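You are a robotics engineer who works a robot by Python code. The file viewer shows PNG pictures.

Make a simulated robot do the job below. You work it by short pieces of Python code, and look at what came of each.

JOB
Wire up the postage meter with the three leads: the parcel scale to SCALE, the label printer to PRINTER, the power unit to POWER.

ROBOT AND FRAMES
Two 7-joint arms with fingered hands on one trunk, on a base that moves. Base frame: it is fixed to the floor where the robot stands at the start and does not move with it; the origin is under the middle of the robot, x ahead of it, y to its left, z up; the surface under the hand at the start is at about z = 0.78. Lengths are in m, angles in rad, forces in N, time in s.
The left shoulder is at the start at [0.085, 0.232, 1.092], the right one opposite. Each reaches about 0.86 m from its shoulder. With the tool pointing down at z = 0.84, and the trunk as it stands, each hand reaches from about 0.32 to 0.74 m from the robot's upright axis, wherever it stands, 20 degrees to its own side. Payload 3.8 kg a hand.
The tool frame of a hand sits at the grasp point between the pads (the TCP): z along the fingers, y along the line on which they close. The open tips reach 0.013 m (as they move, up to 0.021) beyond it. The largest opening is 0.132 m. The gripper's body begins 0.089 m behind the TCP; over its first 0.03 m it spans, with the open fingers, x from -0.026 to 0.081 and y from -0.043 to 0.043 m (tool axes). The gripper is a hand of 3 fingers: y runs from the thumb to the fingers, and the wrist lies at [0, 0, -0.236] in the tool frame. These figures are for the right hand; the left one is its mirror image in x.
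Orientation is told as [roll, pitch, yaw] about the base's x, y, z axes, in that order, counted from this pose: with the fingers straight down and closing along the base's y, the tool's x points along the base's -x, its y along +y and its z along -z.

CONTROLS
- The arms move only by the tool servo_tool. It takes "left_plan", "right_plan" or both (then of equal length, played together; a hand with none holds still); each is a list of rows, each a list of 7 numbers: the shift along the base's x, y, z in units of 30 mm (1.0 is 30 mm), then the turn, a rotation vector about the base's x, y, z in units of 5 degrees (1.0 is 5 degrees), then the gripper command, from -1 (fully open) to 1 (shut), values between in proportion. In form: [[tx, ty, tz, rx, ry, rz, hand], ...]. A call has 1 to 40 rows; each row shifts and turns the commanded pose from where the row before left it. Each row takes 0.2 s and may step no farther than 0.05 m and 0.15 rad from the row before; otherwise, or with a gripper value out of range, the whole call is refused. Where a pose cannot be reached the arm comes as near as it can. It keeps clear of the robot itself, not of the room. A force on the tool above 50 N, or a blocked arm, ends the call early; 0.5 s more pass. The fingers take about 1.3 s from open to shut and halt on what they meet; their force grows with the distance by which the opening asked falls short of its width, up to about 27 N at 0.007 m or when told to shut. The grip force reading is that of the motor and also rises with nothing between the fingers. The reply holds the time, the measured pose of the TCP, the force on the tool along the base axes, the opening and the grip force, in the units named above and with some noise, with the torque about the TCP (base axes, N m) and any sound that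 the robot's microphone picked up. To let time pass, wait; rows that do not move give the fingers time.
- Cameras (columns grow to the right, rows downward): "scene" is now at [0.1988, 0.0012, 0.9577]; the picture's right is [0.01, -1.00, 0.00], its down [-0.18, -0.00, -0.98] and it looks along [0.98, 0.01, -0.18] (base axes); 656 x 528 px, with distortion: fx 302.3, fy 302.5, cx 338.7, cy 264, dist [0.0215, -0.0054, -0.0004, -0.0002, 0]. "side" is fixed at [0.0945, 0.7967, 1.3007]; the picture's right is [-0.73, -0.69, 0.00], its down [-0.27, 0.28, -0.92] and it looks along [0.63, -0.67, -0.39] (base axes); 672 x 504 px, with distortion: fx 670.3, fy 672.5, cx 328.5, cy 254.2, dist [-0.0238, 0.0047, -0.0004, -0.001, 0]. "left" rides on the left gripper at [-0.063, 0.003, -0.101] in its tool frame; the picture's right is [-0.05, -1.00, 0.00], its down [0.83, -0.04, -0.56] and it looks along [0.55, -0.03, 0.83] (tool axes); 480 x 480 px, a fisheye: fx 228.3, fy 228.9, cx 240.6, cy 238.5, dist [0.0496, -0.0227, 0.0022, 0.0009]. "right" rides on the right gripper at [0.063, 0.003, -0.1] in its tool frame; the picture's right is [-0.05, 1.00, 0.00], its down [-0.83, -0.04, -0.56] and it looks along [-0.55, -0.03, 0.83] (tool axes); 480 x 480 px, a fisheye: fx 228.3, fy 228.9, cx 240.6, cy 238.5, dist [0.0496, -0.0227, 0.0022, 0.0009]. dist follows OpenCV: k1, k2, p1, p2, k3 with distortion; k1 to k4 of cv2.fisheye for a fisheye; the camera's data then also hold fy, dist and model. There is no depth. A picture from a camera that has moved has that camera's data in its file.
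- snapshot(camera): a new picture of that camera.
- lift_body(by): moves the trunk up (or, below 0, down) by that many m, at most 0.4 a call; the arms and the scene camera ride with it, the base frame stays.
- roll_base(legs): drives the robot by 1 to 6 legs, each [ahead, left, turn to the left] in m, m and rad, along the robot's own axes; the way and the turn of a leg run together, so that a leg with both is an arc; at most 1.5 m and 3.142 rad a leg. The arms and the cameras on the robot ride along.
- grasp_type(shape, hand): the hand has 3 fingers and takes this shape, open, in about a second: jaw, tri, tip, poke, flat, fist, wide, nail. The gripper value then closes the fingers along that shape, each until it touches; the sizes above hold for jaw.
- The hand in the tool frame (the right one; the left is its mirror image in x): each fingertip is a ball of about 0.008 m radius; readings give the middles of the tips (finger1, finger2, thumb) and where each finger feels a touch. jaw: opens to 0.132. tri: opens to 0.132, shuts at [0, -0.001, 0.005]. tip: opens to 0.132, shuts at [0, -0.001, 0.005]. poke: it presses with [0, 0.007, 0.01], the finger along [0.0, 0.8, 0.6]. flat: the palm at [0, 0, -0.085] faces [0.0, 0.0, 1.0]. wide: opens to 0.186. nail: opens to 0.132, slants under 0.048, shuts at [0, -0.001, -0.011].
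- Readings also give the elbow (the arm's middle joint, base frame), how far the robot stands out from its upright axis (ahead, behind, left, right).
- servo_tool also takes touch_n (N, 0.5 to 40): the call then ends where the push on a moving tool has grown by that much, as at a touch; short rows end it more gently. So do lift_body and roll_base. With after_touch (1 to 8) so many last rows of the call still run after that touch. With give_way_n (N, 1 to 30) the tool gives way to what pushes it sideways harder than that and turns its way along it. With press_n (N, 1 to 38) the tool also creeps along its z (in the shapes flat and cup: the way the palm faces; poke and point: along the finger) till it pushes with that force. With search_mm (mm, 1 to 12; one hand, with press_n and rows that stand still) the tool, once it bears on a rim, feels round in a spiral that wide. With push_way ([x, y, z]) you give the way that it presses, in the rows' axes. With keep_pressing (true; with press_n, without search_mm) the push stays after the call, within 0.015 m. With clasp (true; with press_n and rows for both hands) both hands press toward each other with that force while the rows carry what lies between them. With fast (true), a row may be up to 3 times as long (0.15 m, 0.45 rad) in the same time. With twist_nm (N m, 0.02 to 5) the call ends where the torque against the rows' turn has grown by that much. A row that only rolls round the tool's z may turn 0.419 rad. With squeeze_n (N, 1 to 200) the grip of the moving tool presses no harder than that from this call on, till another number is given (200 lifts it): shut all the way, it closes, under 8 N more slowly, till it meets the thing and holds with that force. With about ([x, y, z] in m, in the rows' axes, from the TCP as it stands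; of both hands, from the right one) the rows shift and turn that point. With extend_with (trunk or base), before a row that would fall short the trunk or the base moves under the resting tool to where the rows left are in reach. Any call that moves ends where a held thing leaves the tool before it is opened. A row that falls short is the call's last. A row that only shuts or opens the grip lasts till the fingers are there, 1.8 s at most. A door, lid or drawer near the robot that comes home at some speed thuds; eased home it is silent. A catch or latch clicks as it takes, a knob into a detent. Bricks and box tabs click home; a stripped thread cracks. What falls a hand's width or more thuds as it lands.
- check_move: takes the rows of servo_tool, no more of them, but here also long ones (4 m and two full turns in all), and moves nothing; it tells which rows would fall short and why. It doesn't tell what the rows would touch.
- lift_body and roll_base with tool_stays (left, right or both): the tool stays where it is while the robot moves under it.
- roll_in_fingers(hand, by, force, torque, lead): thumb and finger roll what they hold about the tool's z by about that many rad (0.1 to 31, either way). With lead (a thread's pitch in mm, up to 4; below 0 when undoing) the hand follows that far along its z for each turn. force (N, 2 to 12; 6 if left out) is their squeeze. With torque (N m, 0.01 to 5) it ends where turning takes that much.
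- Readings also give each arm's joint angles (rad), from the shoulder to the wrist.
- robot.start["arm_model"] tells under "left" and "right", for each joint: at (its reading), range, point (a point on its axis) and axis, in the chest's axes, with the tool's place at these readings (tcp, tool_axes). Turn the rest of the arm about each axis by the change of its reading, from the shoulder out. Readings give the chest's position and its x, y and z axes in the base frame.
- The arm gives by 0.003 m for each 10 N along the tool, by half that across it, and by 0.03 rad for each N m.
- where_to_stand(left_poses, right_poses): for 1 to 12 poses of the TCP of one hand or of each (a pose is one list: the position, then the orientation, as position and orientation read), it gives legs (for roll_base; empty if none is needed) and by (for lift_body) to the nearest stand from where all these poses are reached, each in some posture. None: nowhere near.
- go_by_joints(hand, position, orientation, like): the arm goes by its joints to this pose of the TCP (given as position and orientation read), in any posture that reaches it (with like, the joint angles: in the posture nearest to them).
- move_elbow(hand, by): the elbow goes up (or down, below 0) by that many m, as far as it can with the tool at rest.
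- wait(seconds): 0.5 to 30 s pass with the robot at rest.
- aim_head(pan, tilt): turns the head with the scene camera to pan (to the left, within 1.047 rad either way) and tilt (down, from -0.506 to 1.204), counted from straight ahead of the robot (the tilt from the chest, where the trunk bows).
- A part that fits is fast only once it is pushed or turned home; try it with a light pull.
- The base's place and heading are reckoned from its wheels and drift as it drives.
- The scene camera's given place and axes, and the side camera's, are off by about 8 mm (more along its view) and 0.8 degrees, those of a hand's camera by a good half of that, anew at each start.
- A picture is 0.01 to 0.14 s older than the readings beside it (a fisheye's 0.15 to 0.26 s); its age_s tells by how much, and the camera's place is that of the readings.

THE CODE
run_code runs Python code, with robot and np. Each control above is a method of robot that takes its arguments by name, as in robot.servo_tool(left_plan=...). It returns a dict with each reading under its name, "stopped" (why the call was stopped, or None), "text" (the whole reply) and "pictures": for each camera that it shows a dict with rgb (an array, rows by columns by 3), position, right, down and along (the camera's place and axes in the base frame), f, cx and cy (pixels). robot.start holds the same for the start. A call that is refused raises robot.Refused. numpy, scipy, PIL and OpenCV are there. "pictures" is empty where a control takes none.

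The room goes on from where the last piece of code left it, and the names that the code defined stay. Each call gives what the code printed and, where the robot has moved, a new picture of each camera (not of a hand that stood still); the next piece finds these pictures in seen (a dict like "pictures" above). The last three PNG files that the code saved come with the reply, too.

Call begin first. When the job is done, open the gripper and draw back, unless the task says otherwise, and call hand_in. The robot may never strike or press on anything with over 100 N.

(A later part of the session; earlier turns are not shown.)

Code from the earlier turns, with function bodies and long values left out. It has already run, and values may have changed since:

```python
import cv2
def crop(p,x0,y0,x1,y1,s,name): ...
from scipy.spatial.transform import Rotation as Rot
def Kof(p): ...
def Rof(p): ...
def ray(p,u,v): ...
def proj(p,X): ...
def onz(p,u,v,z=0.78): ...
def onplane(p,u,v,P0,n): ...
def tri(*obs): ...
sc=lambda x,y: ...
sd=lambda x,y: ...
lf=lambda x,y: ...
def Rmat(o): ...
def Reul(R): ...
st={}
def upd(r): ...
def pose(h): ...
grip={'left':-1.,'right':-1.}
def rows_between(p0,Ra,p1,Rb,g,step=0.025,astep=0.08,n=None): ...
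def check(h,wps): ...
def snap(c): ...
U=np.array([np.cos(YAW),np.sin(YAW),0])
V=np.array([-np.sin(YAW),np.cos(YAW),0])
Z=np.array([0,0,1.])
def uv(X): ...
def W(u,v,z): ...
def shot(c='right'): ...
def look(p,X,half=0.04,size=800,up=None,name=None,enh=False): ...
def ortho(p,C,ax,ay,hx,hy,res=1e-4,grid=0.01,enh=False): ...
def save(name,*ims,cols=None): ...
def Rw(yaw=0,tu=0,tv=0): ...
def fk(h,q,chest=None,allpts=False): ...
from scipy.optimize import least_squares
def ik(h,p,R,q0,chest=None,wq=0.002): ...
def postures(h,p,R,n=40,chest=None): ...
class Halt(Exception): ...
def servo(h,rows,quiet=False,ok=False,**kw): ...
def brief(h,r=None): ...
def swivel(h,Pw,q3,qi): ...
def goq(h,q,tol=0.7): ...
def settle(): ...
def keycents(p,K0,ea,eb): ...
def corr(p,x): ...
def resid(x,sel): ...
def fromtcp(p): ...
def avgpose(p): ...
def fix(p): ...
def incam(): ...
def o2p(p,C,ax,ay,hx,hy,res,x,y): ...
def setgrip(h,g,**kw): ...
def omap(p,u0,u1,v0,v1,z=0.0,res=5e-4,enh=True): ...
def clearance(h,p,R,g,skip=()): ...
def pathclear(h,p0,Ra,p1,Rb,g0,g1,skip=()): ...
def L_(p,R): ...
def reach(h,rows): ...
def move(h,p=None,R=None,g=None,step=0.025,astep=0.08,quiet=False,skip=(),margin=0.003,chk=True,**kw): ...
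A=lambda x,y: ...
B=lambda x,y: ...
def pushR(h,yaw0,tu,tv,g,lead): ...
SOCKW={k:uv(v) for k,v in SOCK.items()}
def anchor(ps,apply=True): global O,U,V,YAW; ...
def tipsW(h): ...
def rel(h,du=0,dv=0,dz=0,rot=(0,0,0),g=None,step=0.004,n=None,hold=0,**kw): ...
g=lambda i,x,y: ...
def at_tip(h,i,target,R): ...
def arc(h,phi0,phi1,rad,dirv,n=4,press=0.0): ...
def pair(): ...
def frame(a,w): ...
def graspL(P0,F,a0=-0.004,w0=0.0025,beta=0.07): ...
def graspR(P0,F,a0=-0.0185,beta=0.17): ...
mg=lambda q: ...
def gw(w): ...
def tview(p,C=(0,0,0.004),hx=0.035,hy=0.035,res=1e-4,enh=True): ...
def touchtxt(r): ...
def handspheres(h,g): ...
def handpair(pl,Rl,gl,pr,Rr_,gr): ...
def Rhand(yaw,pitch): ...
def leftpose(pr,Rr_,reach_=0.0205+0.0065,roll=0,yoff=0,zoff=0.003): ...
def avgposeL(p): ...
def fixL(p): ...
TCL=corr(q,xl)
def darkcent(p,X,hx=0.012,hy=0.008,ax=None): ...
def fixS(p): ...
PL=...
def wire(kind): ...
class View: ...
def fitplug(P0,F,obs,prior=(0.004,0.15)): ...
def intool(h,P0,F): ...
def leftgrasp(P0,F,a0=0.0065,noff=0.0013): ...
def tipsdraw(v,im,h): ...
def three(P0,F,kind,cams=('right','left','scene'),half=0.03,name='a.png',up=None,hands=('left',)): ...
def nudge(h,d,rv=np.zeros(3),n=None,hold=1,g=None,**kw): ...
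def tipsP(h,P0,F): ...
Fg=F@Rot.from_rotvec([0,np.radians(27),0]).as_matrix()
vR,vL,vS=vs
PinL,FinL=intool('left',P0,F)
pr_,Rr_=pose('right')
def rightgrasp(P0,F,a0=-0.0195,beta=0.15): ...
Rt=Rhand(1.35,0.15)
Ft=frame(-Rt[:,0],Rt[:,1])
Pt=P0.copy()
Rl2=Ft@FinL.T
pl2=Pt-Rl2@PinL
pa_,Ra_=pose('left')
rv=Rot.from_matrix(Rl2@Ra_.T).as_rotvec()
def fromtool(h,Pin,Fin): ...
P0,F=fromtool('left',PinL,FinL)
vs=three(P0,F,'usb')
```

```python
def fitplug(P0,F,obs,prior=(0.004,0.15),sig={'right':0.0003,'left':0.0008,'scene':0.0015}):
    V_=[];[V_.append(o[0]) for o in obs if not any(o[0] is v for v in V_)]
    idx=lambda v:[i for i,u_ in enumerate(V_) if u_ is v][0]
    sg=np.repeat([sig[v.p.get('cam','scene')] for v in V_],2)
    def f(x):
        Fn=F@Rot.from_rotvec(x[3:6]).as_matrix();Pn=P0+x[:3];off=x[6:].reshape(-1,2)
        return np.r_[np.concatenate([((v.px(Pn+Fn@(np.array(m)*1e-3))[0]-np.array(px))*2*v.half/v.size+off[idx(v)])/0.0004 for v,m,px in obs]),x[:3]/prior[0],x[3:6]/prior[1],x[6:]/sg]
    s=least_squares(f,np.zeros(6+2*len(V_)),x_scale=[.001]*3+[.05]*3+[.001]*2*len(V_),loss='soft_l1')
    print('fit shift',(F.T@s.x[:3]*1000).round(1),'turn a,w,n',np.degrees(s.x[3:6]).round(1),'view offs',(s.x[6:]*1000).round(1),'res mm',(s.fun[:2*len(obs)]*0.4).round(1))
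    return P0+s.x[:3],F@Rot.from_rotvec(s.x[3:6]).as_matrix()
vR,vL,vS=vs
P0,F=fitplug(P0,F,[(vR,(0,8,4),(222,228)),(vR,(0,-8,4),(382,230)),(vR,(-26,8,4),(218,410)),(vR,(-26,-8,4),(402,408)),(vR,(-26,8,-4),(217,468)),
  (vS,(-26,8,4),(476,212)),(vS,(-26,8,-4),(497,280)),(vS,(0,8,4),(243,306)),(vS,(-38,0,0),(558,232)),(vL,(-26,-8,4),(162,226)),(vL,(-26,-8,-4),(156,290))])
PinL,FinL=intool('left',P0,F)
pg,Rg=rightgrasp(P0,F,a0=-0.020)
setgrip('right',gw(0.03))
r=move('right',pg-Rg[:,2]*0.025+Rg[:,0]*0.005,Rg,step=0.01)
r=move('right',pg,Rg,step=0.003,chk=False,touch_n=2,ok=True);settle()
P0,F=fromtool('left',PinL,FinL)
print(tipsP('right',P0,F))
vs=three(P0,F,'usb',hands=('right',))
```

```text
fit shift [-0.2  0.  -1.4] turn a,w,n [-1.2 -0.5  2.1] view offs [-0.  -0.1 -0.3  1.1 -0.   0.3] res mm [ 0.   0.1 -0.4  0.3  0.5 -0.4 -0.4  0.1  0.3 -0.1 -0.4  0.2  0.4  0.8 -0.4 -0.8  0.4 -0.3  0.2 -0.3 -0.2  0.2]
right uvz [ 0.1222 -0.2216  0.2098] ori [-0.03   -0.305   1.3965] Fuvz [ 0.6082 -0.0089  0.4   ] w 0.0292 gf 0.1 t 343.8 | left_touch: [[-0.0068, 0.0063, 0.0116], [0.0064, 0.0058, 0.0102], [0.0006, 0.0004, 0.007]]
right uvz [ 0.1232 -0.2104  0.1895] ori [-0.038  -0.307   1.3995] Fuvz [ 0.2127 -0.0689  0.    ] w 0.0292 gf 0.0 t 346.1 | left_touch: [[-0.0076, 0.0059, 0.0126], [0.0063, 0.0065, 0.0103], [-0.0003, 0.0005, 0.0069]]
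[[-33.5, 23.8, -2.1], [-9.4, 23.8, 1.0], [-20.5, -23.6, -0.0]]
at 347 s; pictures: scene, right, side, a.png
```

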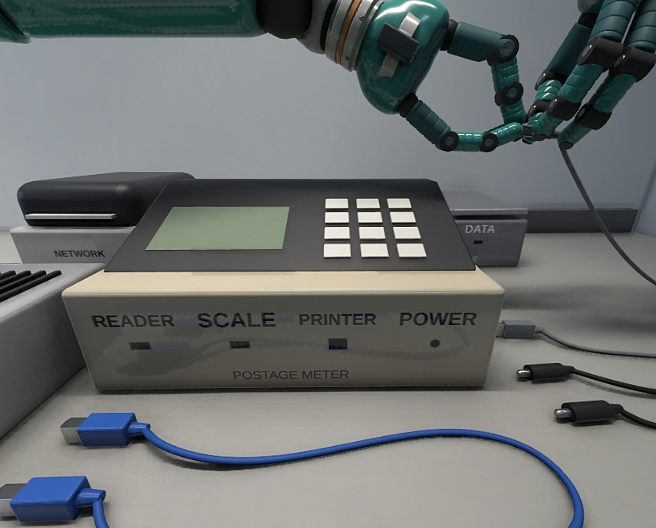

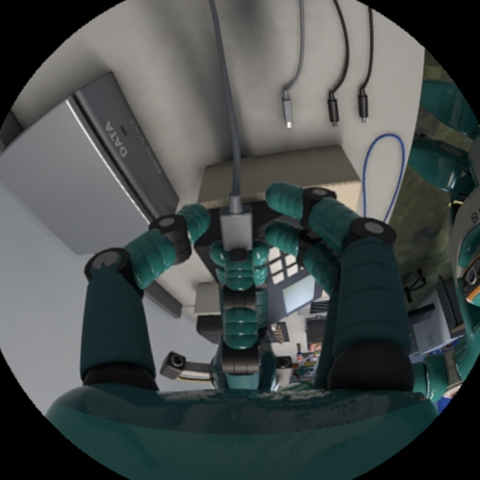

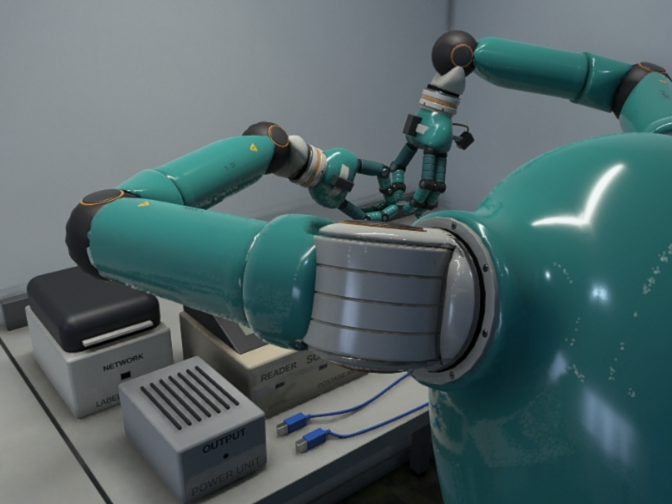

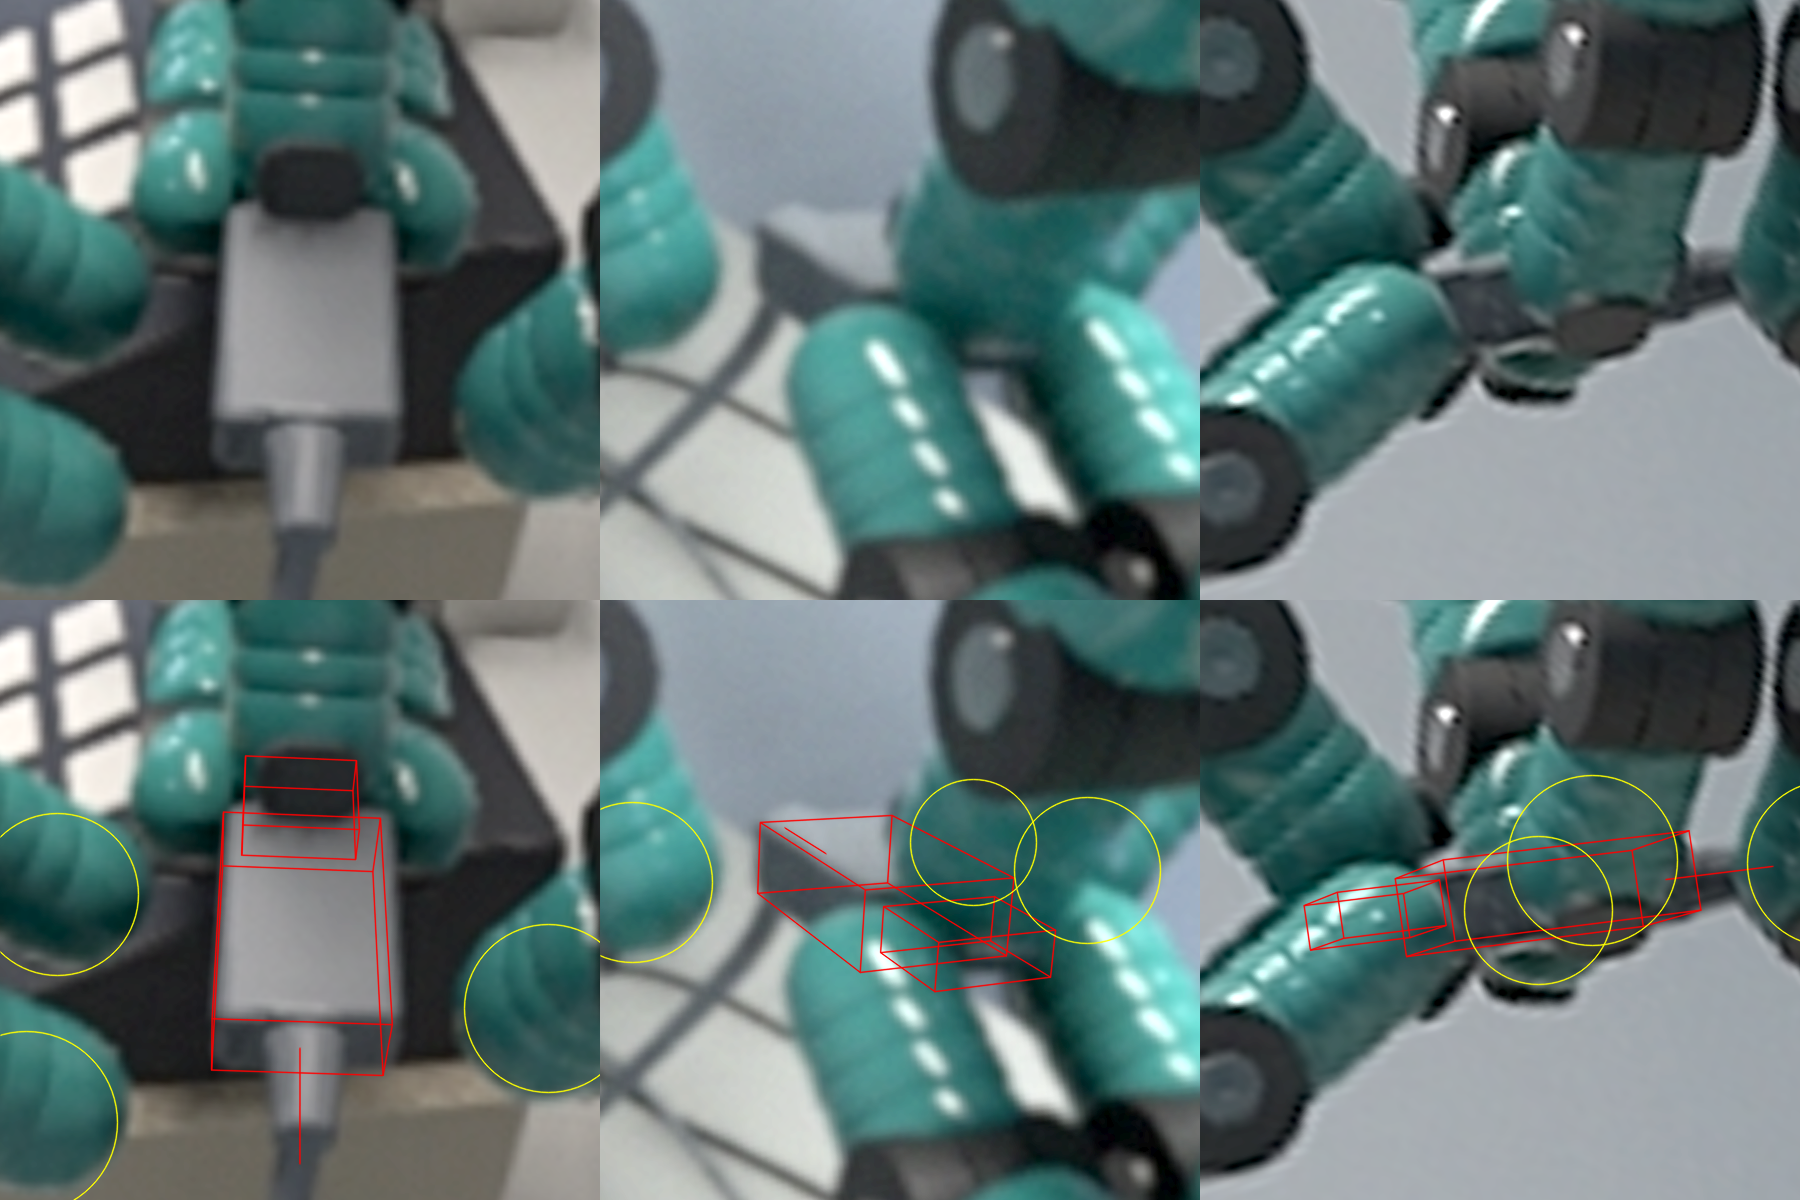

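```python
r=nudge('right',F@np.array([0.0005,0,0.0005]),quiet=True)
r=setgrip('right',1.0,squeeze_n=7);r=nudge('right',[0,0,0],hold=4);print(tipsP('right',P0,F))
if 'right_touch' not in r['text'] or st['right_finger_force']<3: raise Halt('no grip')
r=servo('left',[[0,0,0,0,0,0,gw(0.014)]]*4)
r=nudge('left',-pose('left')[1][:,2]*0.045,n=6)
r=setgrip('right',1.0,squeeze_n=20);r=nudge('right',[0,0,0],hold=3);print(tipsP('right',P0,F),st['right_fingertips'])
vs=three(P0,F,'usb',hands=('right',))
```

```text
right uvz [ 0.1229 -0.2109  0.1895] ori [-0.039  -0.309   1.4025] Fuvz [-0.4583 -0.9798 -0.5   ] w 0.0127 gf 4.8 t 349.6 | left_mean force: [0.34, 0.77, 0.6] | left_touch: [[-0.0087, 0.0048, 0.0107], [0.007, 0.005, 0.0101], [-0.0015, -0.0022, 0.01]] | right_mean force: [-0.46, -0.57, 0.13] | right_touch: [[0.0057, 0.0074, 0.0043], [-0.0109, 0.0077, 0.0045], [0.0002, -0.0091, 0.0046]]
[[-33.0, 10.9, -2.5], [-9.7, 14.9, 1.5], [-21.6, -14.9, 0.3]]
left uvz [ 0.1284 -0.1794  0.1956] ori [-1.085  -0.023  -0.1745] Fuvz [ 0.1738 -0.4794  0.9   ] w 0.0127 gf 0.0 t 351.2 | left_mean force: [0.35, 0.28, 0.26] | right_mean force: [-0.21, -0.18, 0.04] | right_touch: [[0.0082, 0.0076, 0.0052], [-0.0106, 0.0085, 0.0049], [-0.0009, -0.0092, 0.0036]]
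left uvz [ 0.1357 -0.1384  0.2172] ori [-1.085  -0.023  -0.1745] Fuvz [-0.1888  0.5782  0.2   ] w 0.0127 gf 0.1 t 352.8 | right_touch: [[0.0079, 0.0067, 0.0053], [-0.0107, 0.0071, 0.0054], [-0.0015, -0.0089, 0.0041]]
right uvz [ 0.123  -0.2107  0.1897] ori [-0.04   -0.309   1.4025] Fuvz [-0.6232  0.1078 -0.1   ] w 0.0107 gf 14.0 t 354.2 | left_mean force: [0.2, -0.14, -0.02] | right_mean force: [-0.1, -0.08, 0.11] | right_touch: [[0.0108, 0.0046, 0.0039], [-0.0117, 0.0082, 0.0056], [-0.0002, -0.0083, 0.0036]]
[[-32.5, 9.7, -2.5], [-8.9, 13.3, 1.7], [-20.5, -14.5, 0.8]] [[0.0118, 0.0093, 0.0055], [-0.0122, 0.0128, 0.0049], [-0.0005, -0.0149, 0.0042]]
at 354 s; pictures: scene, right, left, side, a.png
```

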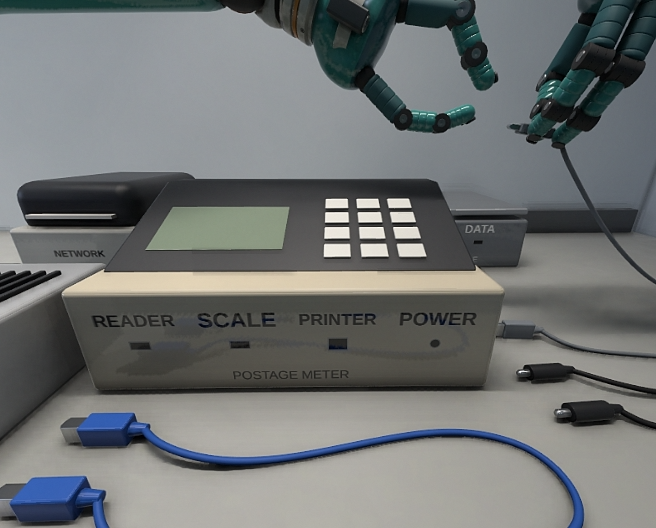

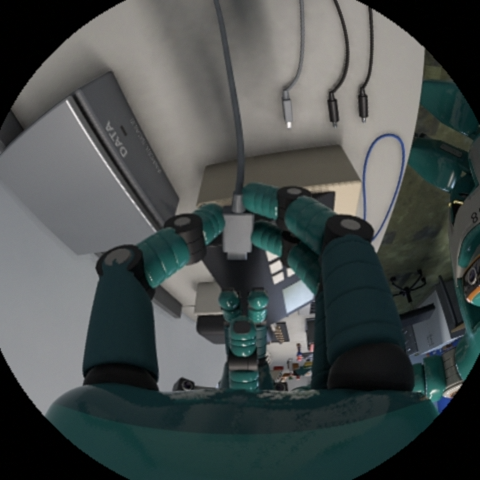

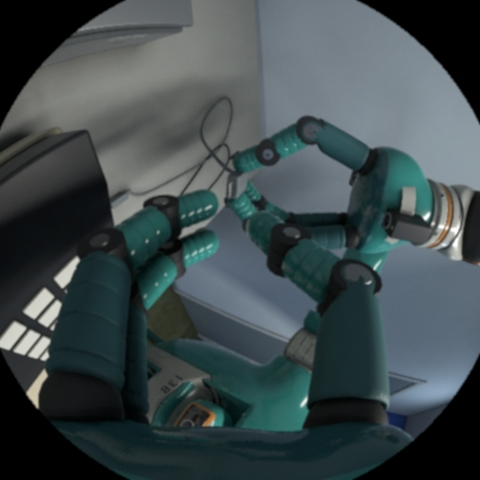

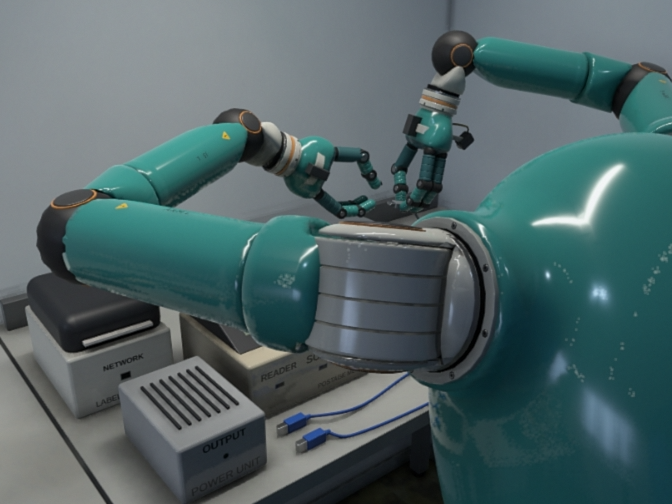

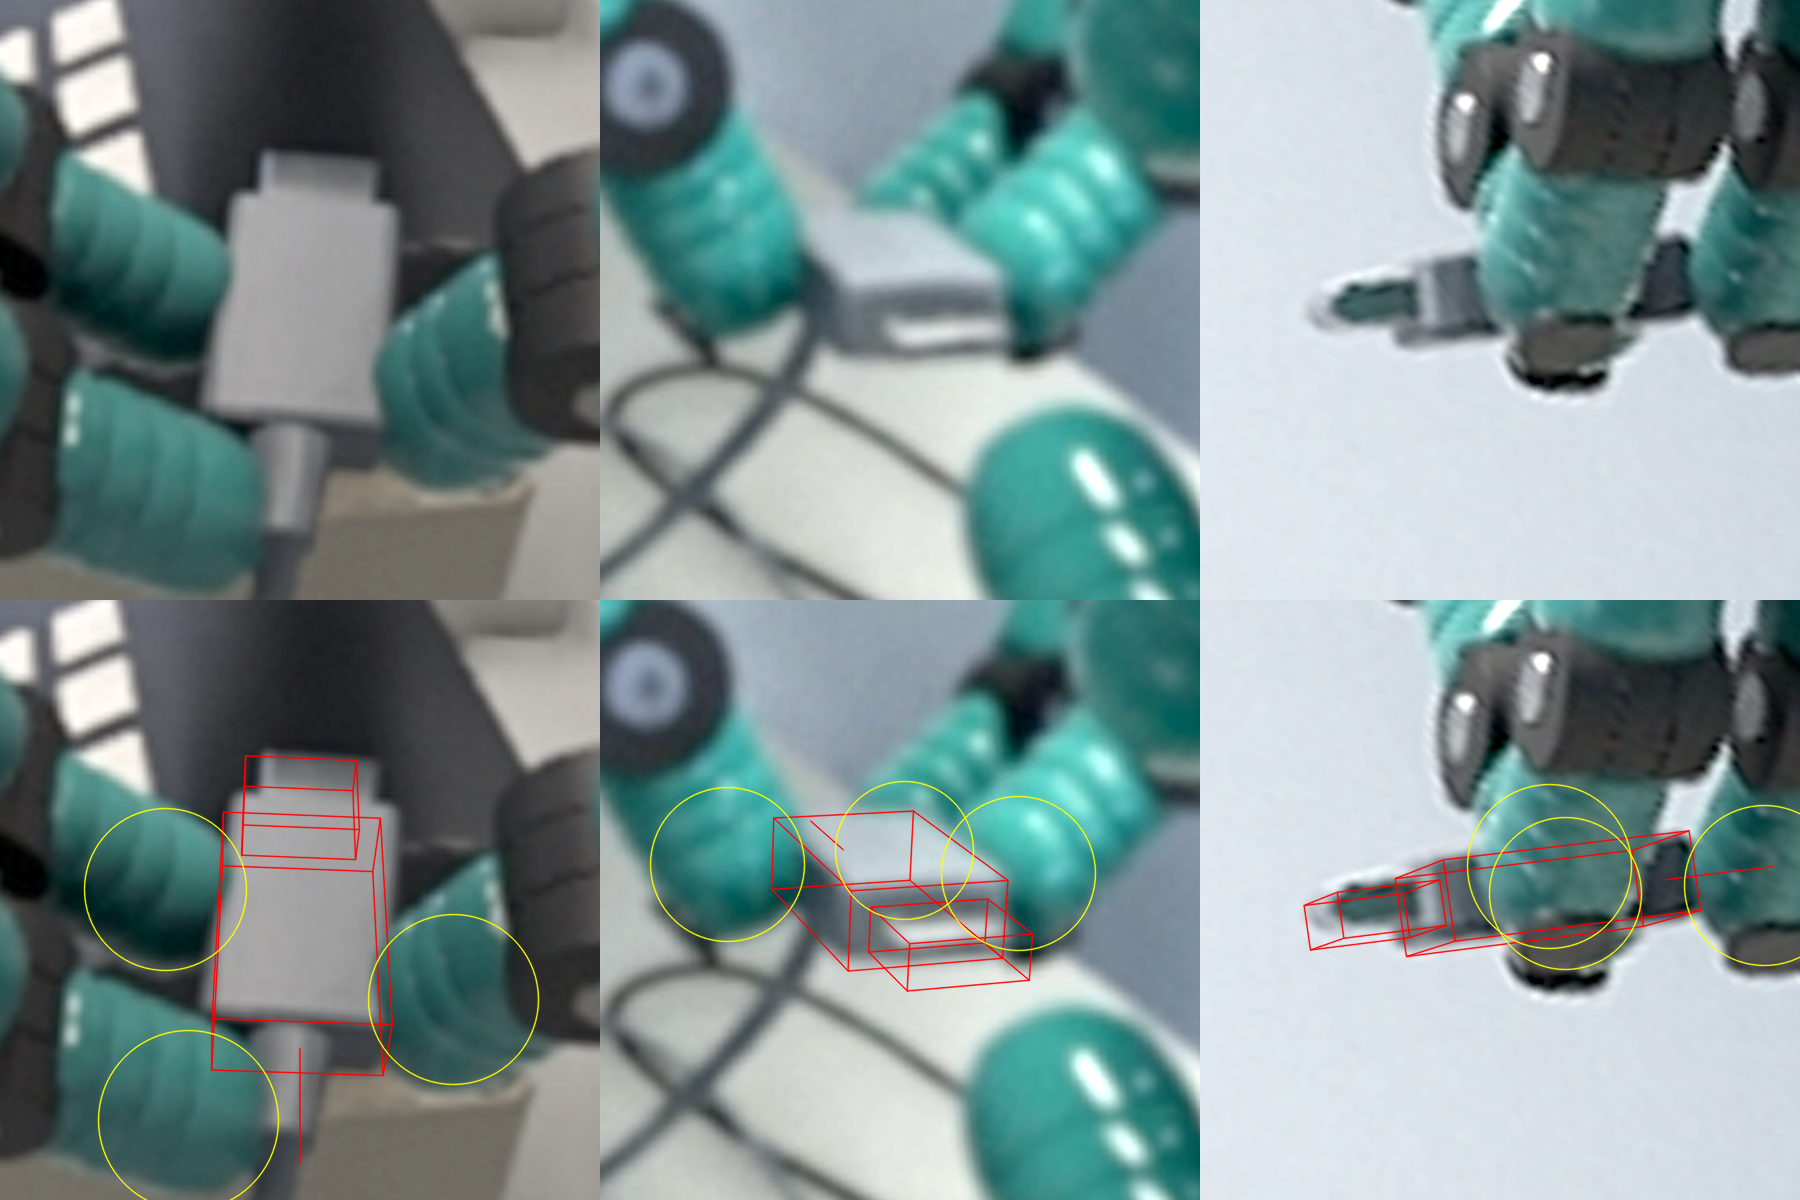

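```python
PL['usb']['tl']=0.0095
vR,vL,vS=vs
obsA=[(vR,(0,8,4),(233,195)),(vR,(0,-8,4),(398,207)),(vR,(-26,8,4),(204,408)),(vR,(-26,-8,4),(385,424)),(vR,(9.5,6,1),(263,152)),(vR,(9.5,-6,1),(378,160)),
 (vL,(0,-8,4),(254,290)),(vL,(0,8,4),(402,280)),(vL,(0,-8,-4),(245,352)),(vL,(9.5,-6,0),(286,333)),(vL,(9.5,6,0),(402,328)),(vL,(-26,8,4),(322,210)),
 (vS,(0,8,4),(243,262)),(vS,(0,8,-4),(248,330)),(vS,(9.5,6,0),(135,308)),(vS,(-26,8,4),(485,237))]
P0,F=fitplug(P0,F,obsA)
PinR,FinR=intool('right',P0,F);print(PinR,FinR)
pl_,Rl_=pose('left')
cam=pl_+Rl_@TCL['position'];print(F.T@(cam-P0))
setgrip('left',gw(0.09))
pl3=pl_+F@(np.array([0.125,-0.01,0.012])-F.T@(cam-P0))
print(handpair(pl3,Rl_,gw(0.09),*pose('right'),0.8),clearance('left',pl3,Rl_,gw(0.09)))
r=move('left',pl3,Rl_);settle()
vs=three(P0,F,'usb',hands=(),half=0.02)
```

```text
fit shift [ 0.1 -1.2  1.9] turn a,w,n [-1.1 -2.8 -4.1] view offs [ 0.1 -0.1  0.3  0.3  0.4  1.3] res mm [ 0.3  0.  -0.4  0.1  0.1  0.1  0.  -0.   0.1 -0.  -0.3  0.  -1.3 -2.   0.  -1.3 -0.8  0.   0.1  0.6  1.2  0.7  0.2 -0.  -0.7 -0.6 -0.4  0.8  0.5 -0.2  0.4
  0.1]
[-0.021  -0.0017  0.006 ] [[-0.9921 -0.0724 -0.1026]
 [-0.0744  0.9971  0.015 ]
 [ 0.1012  0.0225 -0.9946]]
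[ 0.1508 -0.0475  0.0425]
0.006637402919242311 (np.float64(-0.004284650935559013), 'meter', array([-0.012,  0.053,  0.004]))
Traceback (most recent call last):
  File "code62", line 14, in <module>
    r=move('left',pl3,Rl_);settle()
  File "code30", line 11, in move
    if c[0]<min(margin,c0[0]-0.0005): raise Halt('clearance %s'%(c,))
                                      ^^^^^^^^^^^^^^^^^^^^^^^^^^^^^^^
Halt: clearance (np.float64(-0.004284650935559013), 'meter', array([-0.012,  0.053,  0.004]), np.float64(1.0))
at 359 s; pictures: scene, left, side
```

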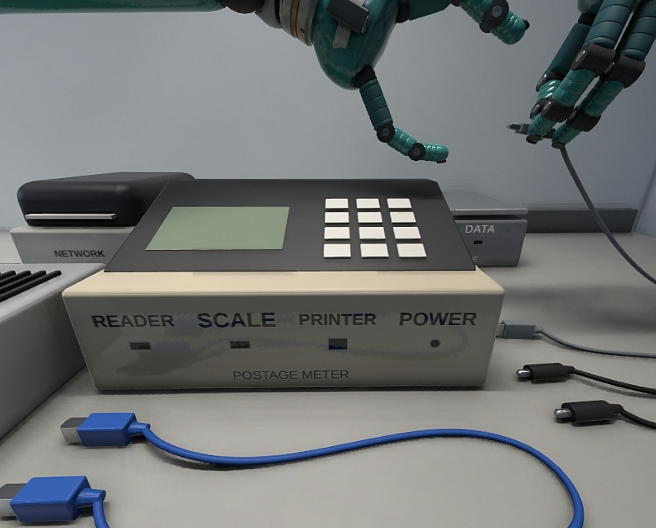

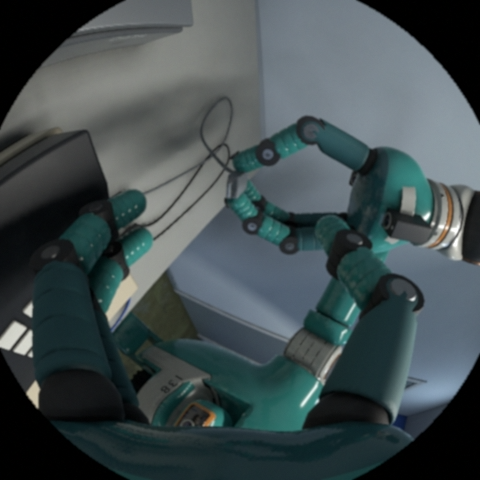

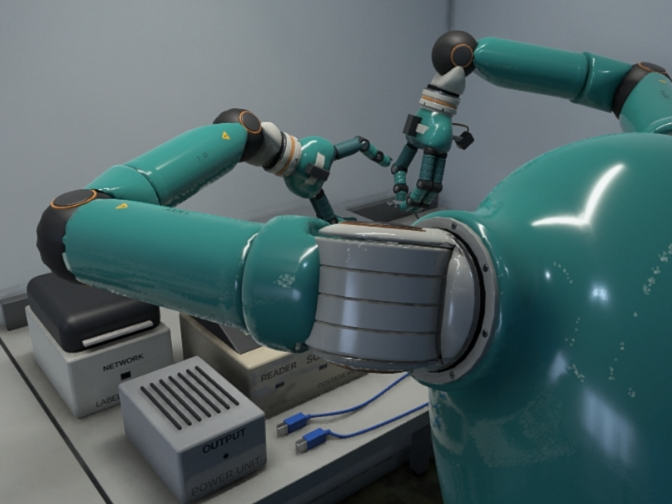

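```python
setgrip('left',gw(0.03))
r=move('left',W(0.12,0.05,0.28),Rw(-0.1,-0.8,0))
r=move('left',W(0.12,0.25,0.30),Rw(0,-0.3,0))
def plugpose(sock,gap,kind,fyaw=0.0,dv=0,dz=0,roll=0):
    a=U*np.cos(fyaw)+V*np.sin(fyaw);Ft=frame(a,np.cross(Z,a))@Rot.from_rotvec([roll,0,0]).as_matrix()
    Pt=W(*sock)-a*(gap+PL[kind]['tl'])+V*dv+Z*dz
    Rt=Ft@FinR.T;return Pt-Rt@PinR,Rt
pi_,Ri_=plugpose(SOCKW['data'],0.015,'usb');print(uv(pi_),Reul(Ri_))
print(clearance('right',*plugpose(SOCKW['data'],-0.0095,'usb'),0.8))
r=move('right',W(0.17,-0.25,0.13),Rw(0.7,0,-0.1),step=0.015)
r=move('right',pi_+Z*0.03-U*0.01,Ri_,step=0.012)
r=move('right',pi_,Ri_,step=0.006);settle()
P0,F=fromtool('right',PinR,FinR);print(uv(P0+F[:,0]*0.0095),np.array([U,V,Z])@F)
def sockdraw(v,im,sock,kind,fyaw=0):
    w,n={'usb':(0.0067,0.003),'rj':(0.0067,0.0046),'dc':(0.0032,0.0032)}[kind];ax=V*np.cos(fyaw)-U*np.sin(fyaw)
    q=v.px([W(*sock)+ax*a*w+Z*b*n for a,b in((1,1),(1,-1),(-1,-1),(-1,1))])
    cv2.polylines(im,[(q*16).astype(np.int32)],True,(0,255,0),1,cv2.LINE_AA,4);return im
def atsock(sock,kind,cams=('right','scene'),half=0.03,fyaw=0):
    P0,F=fromtool('right',PinR,FinR);C=P0+F[:,0]*0.002;vs=[]
    for c in cams:
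        p={'right':lambda:fix(shot()),'left':lambda:fixL(shot('left')),'scene':lambda:fixS(snap('scene'))}[c]()
        vs.append(View(p,C,half=half,up=Z))
    save('a.png',*[v.im for v in vs],*[sockdraw(v,v.drawn(P0,F,kind),sock,kind,fyaw) for v in vs],cols=len(vs))
    print('tip - socket (u,v,z) mm',((uv(P0+F[:,0]*PL[kind]['tl'])-sock)*1000).round(1));return vs
vs=atsock(SOCKW['data'],'usb')
```

```text
left uvz [0.1191 0.0492 0.2779] ori [-0.796  -0.07   -0.0705] Fuvz [ 1.2525 -0.9226  0.5   ] w 0.0288 gf 0.1 t 363.6 | right_touch: [[0.0096, 0.0052, 0.0038], [-0.0112, 0.0072, 0.0049], [0.0002, -0.0081, 0.0044]]
left uvz [0.1207 0.2496 0.3009] ori [-0.305   0.008   0.0005] Fuvz [-0.4255  0.1378  0.2   ] w 0.0288 gf 0.1 t 365.9 | right_touch: [[0.0099, 0.005, 0.004], [-0.011, 0.008, 0.0052], [0.0002, -0.008, 0.0036]]
[ 0.2109 -0.2311  0.0458] [ 0.015  -0.1028 -0.0776]
(np.float64(0.0028252447705279585), 'scale', array([-0.012,  0.015,  0.004]))
right uvz [ 0.17   -0.2485  0.1286] ori [-0.063  -0.084   0.7065] Fuvz [ 0.3116 -0.0539 -0.4   ] w 0.0107 gf 14.2 t 368.3 | right_touch: [[0.0099, 0.005, 0.0038], [-0.0115, 0.008, 0.0048], [0.0, -0.0081, 0.0035]]
right uvz [ 0.2017 -0.2294  0.0757] ori [ 0.016  -0.099   0.0725] Fuvz [0.3355 0.4555 0.5   ] w 0.0107 gf 13.6 t 370.5 | right_touch: [[0.0098, 0.0051, 0.0042], [-0.011, 0.008, 0.0059], [0.0001, -0.0086, 0.0039]]
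right uvz [ 0.2102 -0.2319  0.0467] ori [ 0.016  -0.099   0.0725] Fuvz [ 0.5721  0.8959 -0.3   ] w 0.0107 gf 14.1 t 372.1 | right_touch: [[0.0099, 0.0055, 0.0038], [-0.0113, 0.0082, 0.0056], [0.0001, -0.008, 0.004]]
[ 0.2411 -0.2316  0.0428] [[ 1.     -0.0017  0.0039]
 [ 0.0017  1.     -0.0007]
 [-0.0039  0.0007  1.    ]]
tip - socket (u,v,z) mm [-15.9  -0.5   0.9]
at 373 s; pictures: scene, right, left, side, a.png
```

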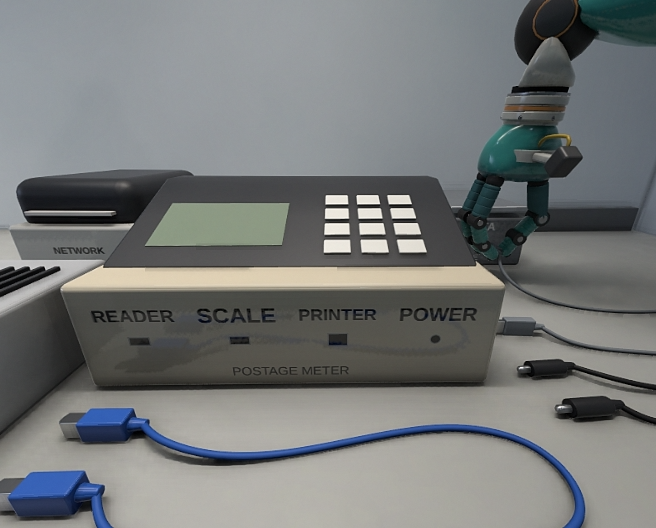

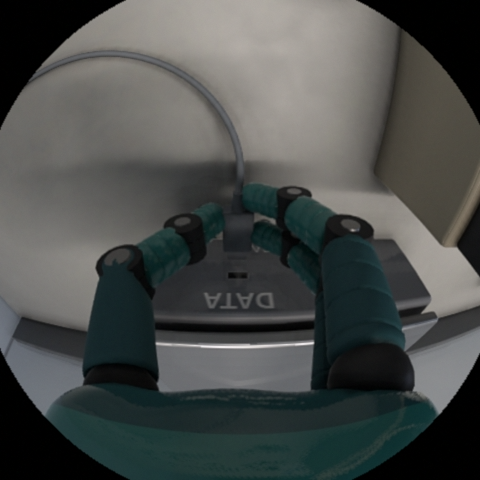

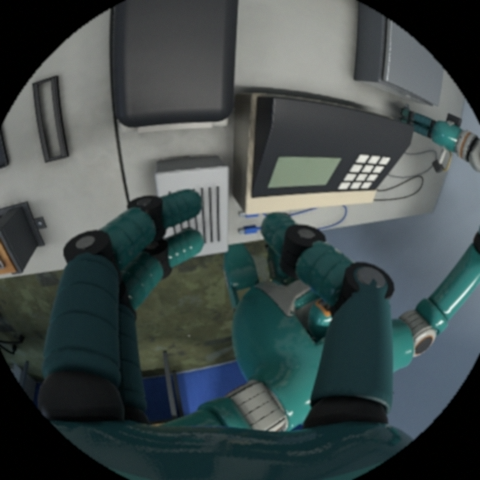

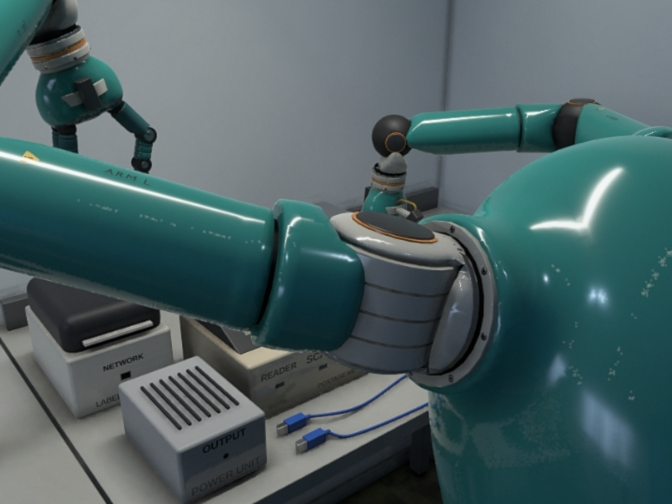

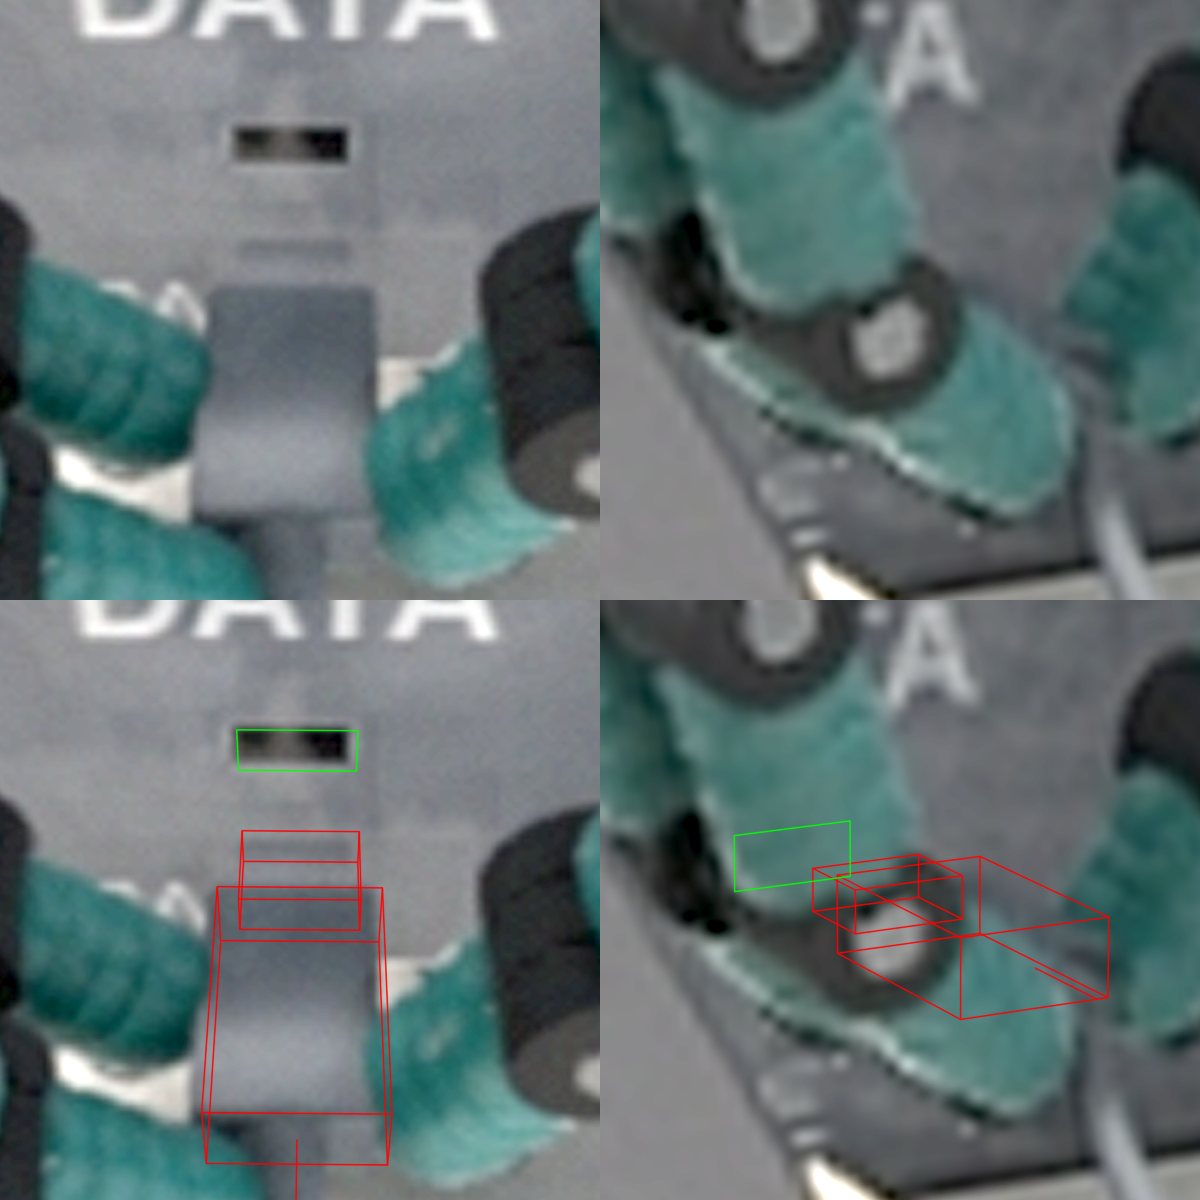

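```python
def tipoff(sock,kind):
    P0,F=fromtool('right',PinR,FinR);return ((uv(P0+F[:,0]*PL[kind]['tl'])-sock)*1000).round(1)
r=rel('right',du=0.011,dz=-0.0005,step=0.003,hold=2,quiet=True);print(tipoff(SOCKW['data'],'usb'))
r=rel('right',du=0.011,step=0.001,touch_n=3,ok=True);settle();brief('right')
vs=atsock(SOCKW['data'],'usb',cams=('right',))
```

```text
[-4.5 -0.1 -0.4]
right uvz [ 0.2256 -0.231   0.0463] ori [ 0.016  -0.099   0.0745] Fuvz [-0.2516 -0.3416  1.2   ] w 0.0106 gf 18.0 t 376.0 STOPPED: stopped in row 8 (right hand): the force on the tool changed by as much as was asked; the commanded pose now lies on the row's line, as far along as the tool got | right_touch: [[0.0096, 0.0051, 0.0039], [-0.0111, 0.0072, 0.0047], [-0.0002, -0.0078, 0.005]] | stopped in row 8 (right hand): the force on the tool changed by as much as was asked; the commanded pose now lies on the row's line, as far along as the tool got
right uvz [ 0.2256 -0.231   0.0462] ori [ 0.016  -0.099   0.0745] Fuvz [-0.5543  0.3205  1.1   ] w 0.0108 gf 13.8 t 376.5
tip - socket (u,v,z) mm [-0.3  0.1  0.3]
at 376 s; pictures: scene, right, side, a.png
```

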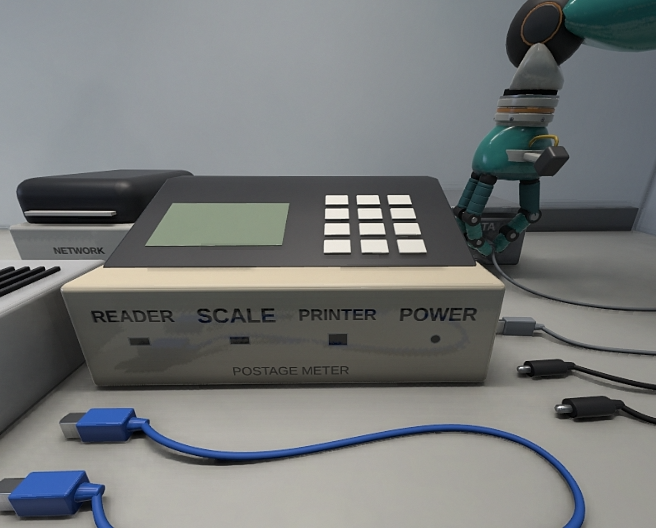

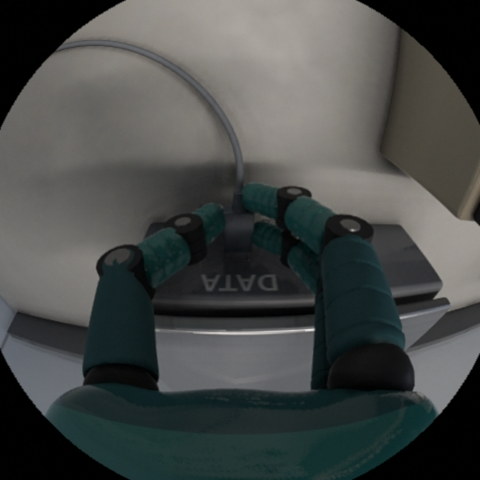

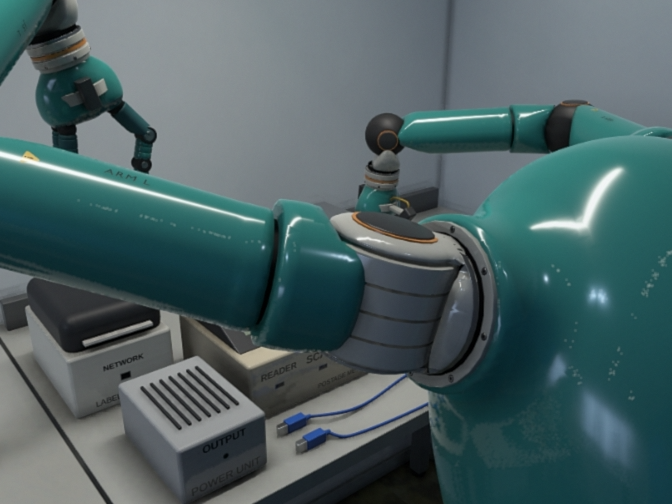

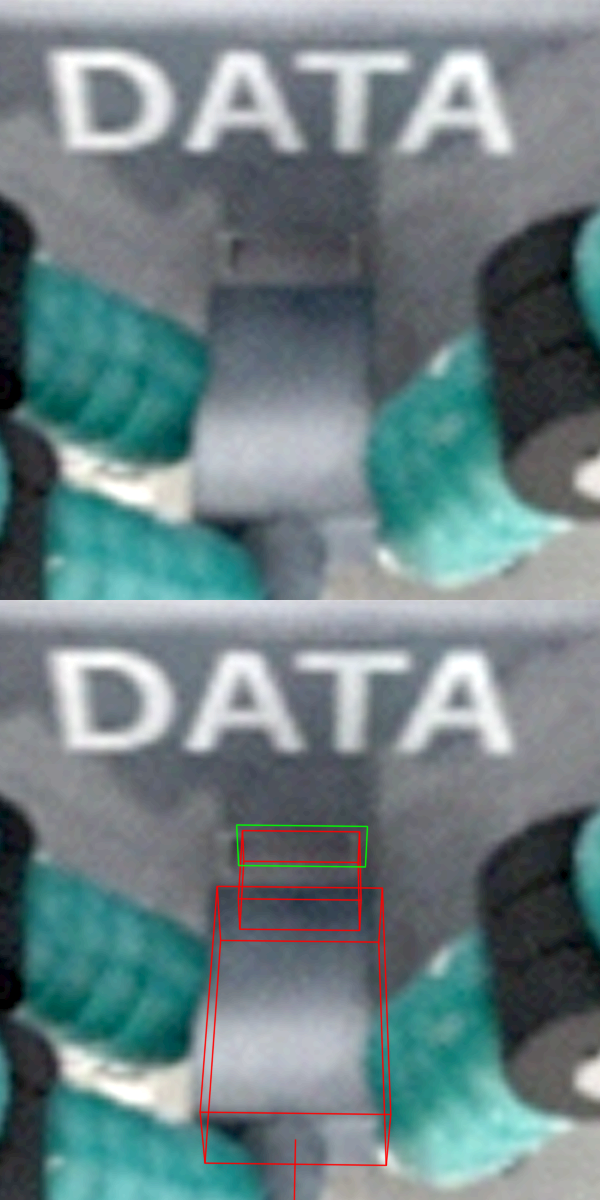

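```python
def press(h,N,way,rows=8,**kw):
    r=servo(h,[[0,0,0,0,0,0,grip[h]]]*rows,press_n=N,push_way=[float(x) for x in way],ok=True,**kw);return r
r=press('right',12,U,rows=5,search_mm=3)
print(tipoff(SOCKW['data'],'usb'))
vs=atsock(SOCKW['data'],'usb',cams=('right',))
```

```text
right uvz [ 0.2342 -0.2306  0.0469] ori [ 0.016  -0.085   0.0765] Fuvz [0.8748 0.2338 0.2   ] w 0.0113 gf 20.4 t 380.5 STOPPED: stopped in row 5 (right hand): it sank and bears again, or is held from two sides; the commanded pose is now the measured one | left_mean force: [0.02, -0.02, -0.1] | right_mean force: [-5.69, 1.15, 0.39] | right_touch: [[0.01, 0.0058, 0.0041], [-0.0104, 0.0078, 0.005], [-0.0006, -0.0079, 0.0032]] | the right tool went since the first touch: [0.0062, -0.001, 0.0004] | heard: snap | stopped in row 5 (right hand): it sank and bears again, or is held from two sides; the commanded pose is now the measured one
[8.3 0.6 0.5]
tip - socket (u,v,z) mm [8.3 0.6 0.5]
at 381 s; pictures: scene, right, side, a.png
```

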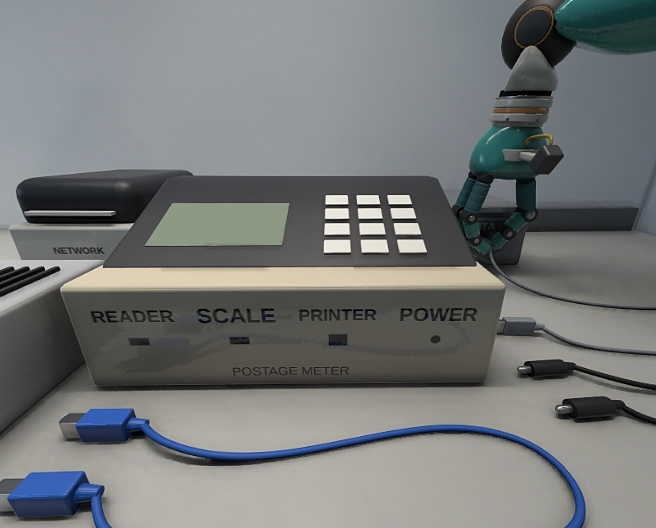

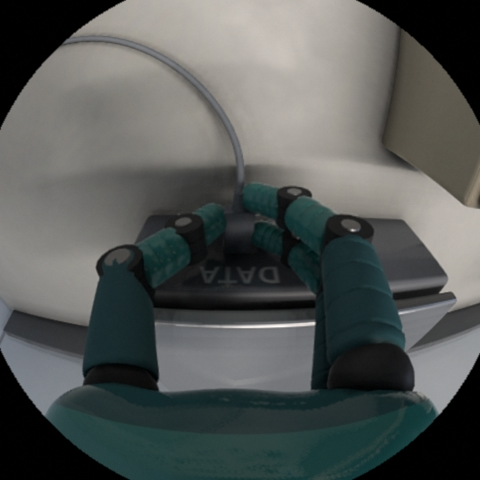

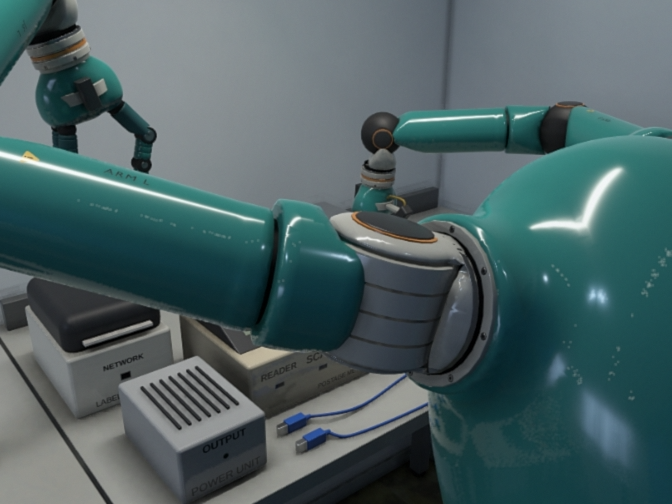

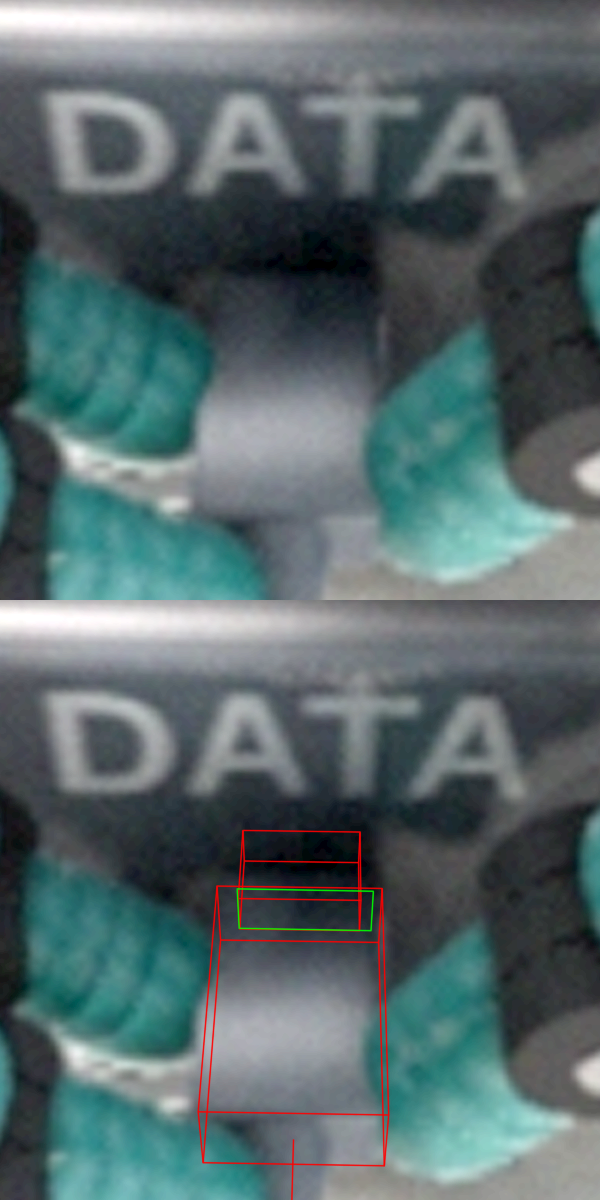

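```python
def meanF(h):
    r=upd(robot.wait(seconds=0.8));return (np.array([U,V,Z])@np.array(st[h+'_ft_force'])).round(1)
def pulltest(sock,kind,a=None):
    a=U if a is None else a
    print('rest',meanF('right'),tipoff(sock,kind))
    for i in range(4):
        nudge('right',-a*0.0008,quiet=True,ok=True);f=meanF('right');print('pull',f,tipoff(sock,kind))
        if f[0]>2.2:break
    r=press('right',9,a,rows=6);print('pressed',tipoff(sock,kind))
    print('after',meanF('right'),tipoff(sock,kind))
pulltest(SOCKW['data'],'usb')
```

```text
rest [-0.3 -0.1  0.8] [8.2 0.7 0.5]
pull [1.9 0.3 1.2] [8.  0.6 0.1]
pull [3.5 0.5 0.2] [8.1 0.5 0.1]
right uvz [ 0.2333 -0.231   0.0462] ori [ 0.016  -0.079   0.0815] Fuvz [-9.0421 -1.0679  1.8   ] w 0.011 gf 19.7 t 385.6 | left_mean force: [-0.11, 0.1, -0.07] | right_mean force: [-6.97, 0.83, 1.29] | right_touch: [[0.0105, 0.0055, 0.0039], [-0.0107, 0.0077, 0.0051], [-0.0003, -0.0079, 0.004]]
pressed [ 7.3  0.4 -0.4]
after [-10.   -0.7   1.4] [ 7.4  0.3 -0.5]
at 386 s; pictures: scene, side
```

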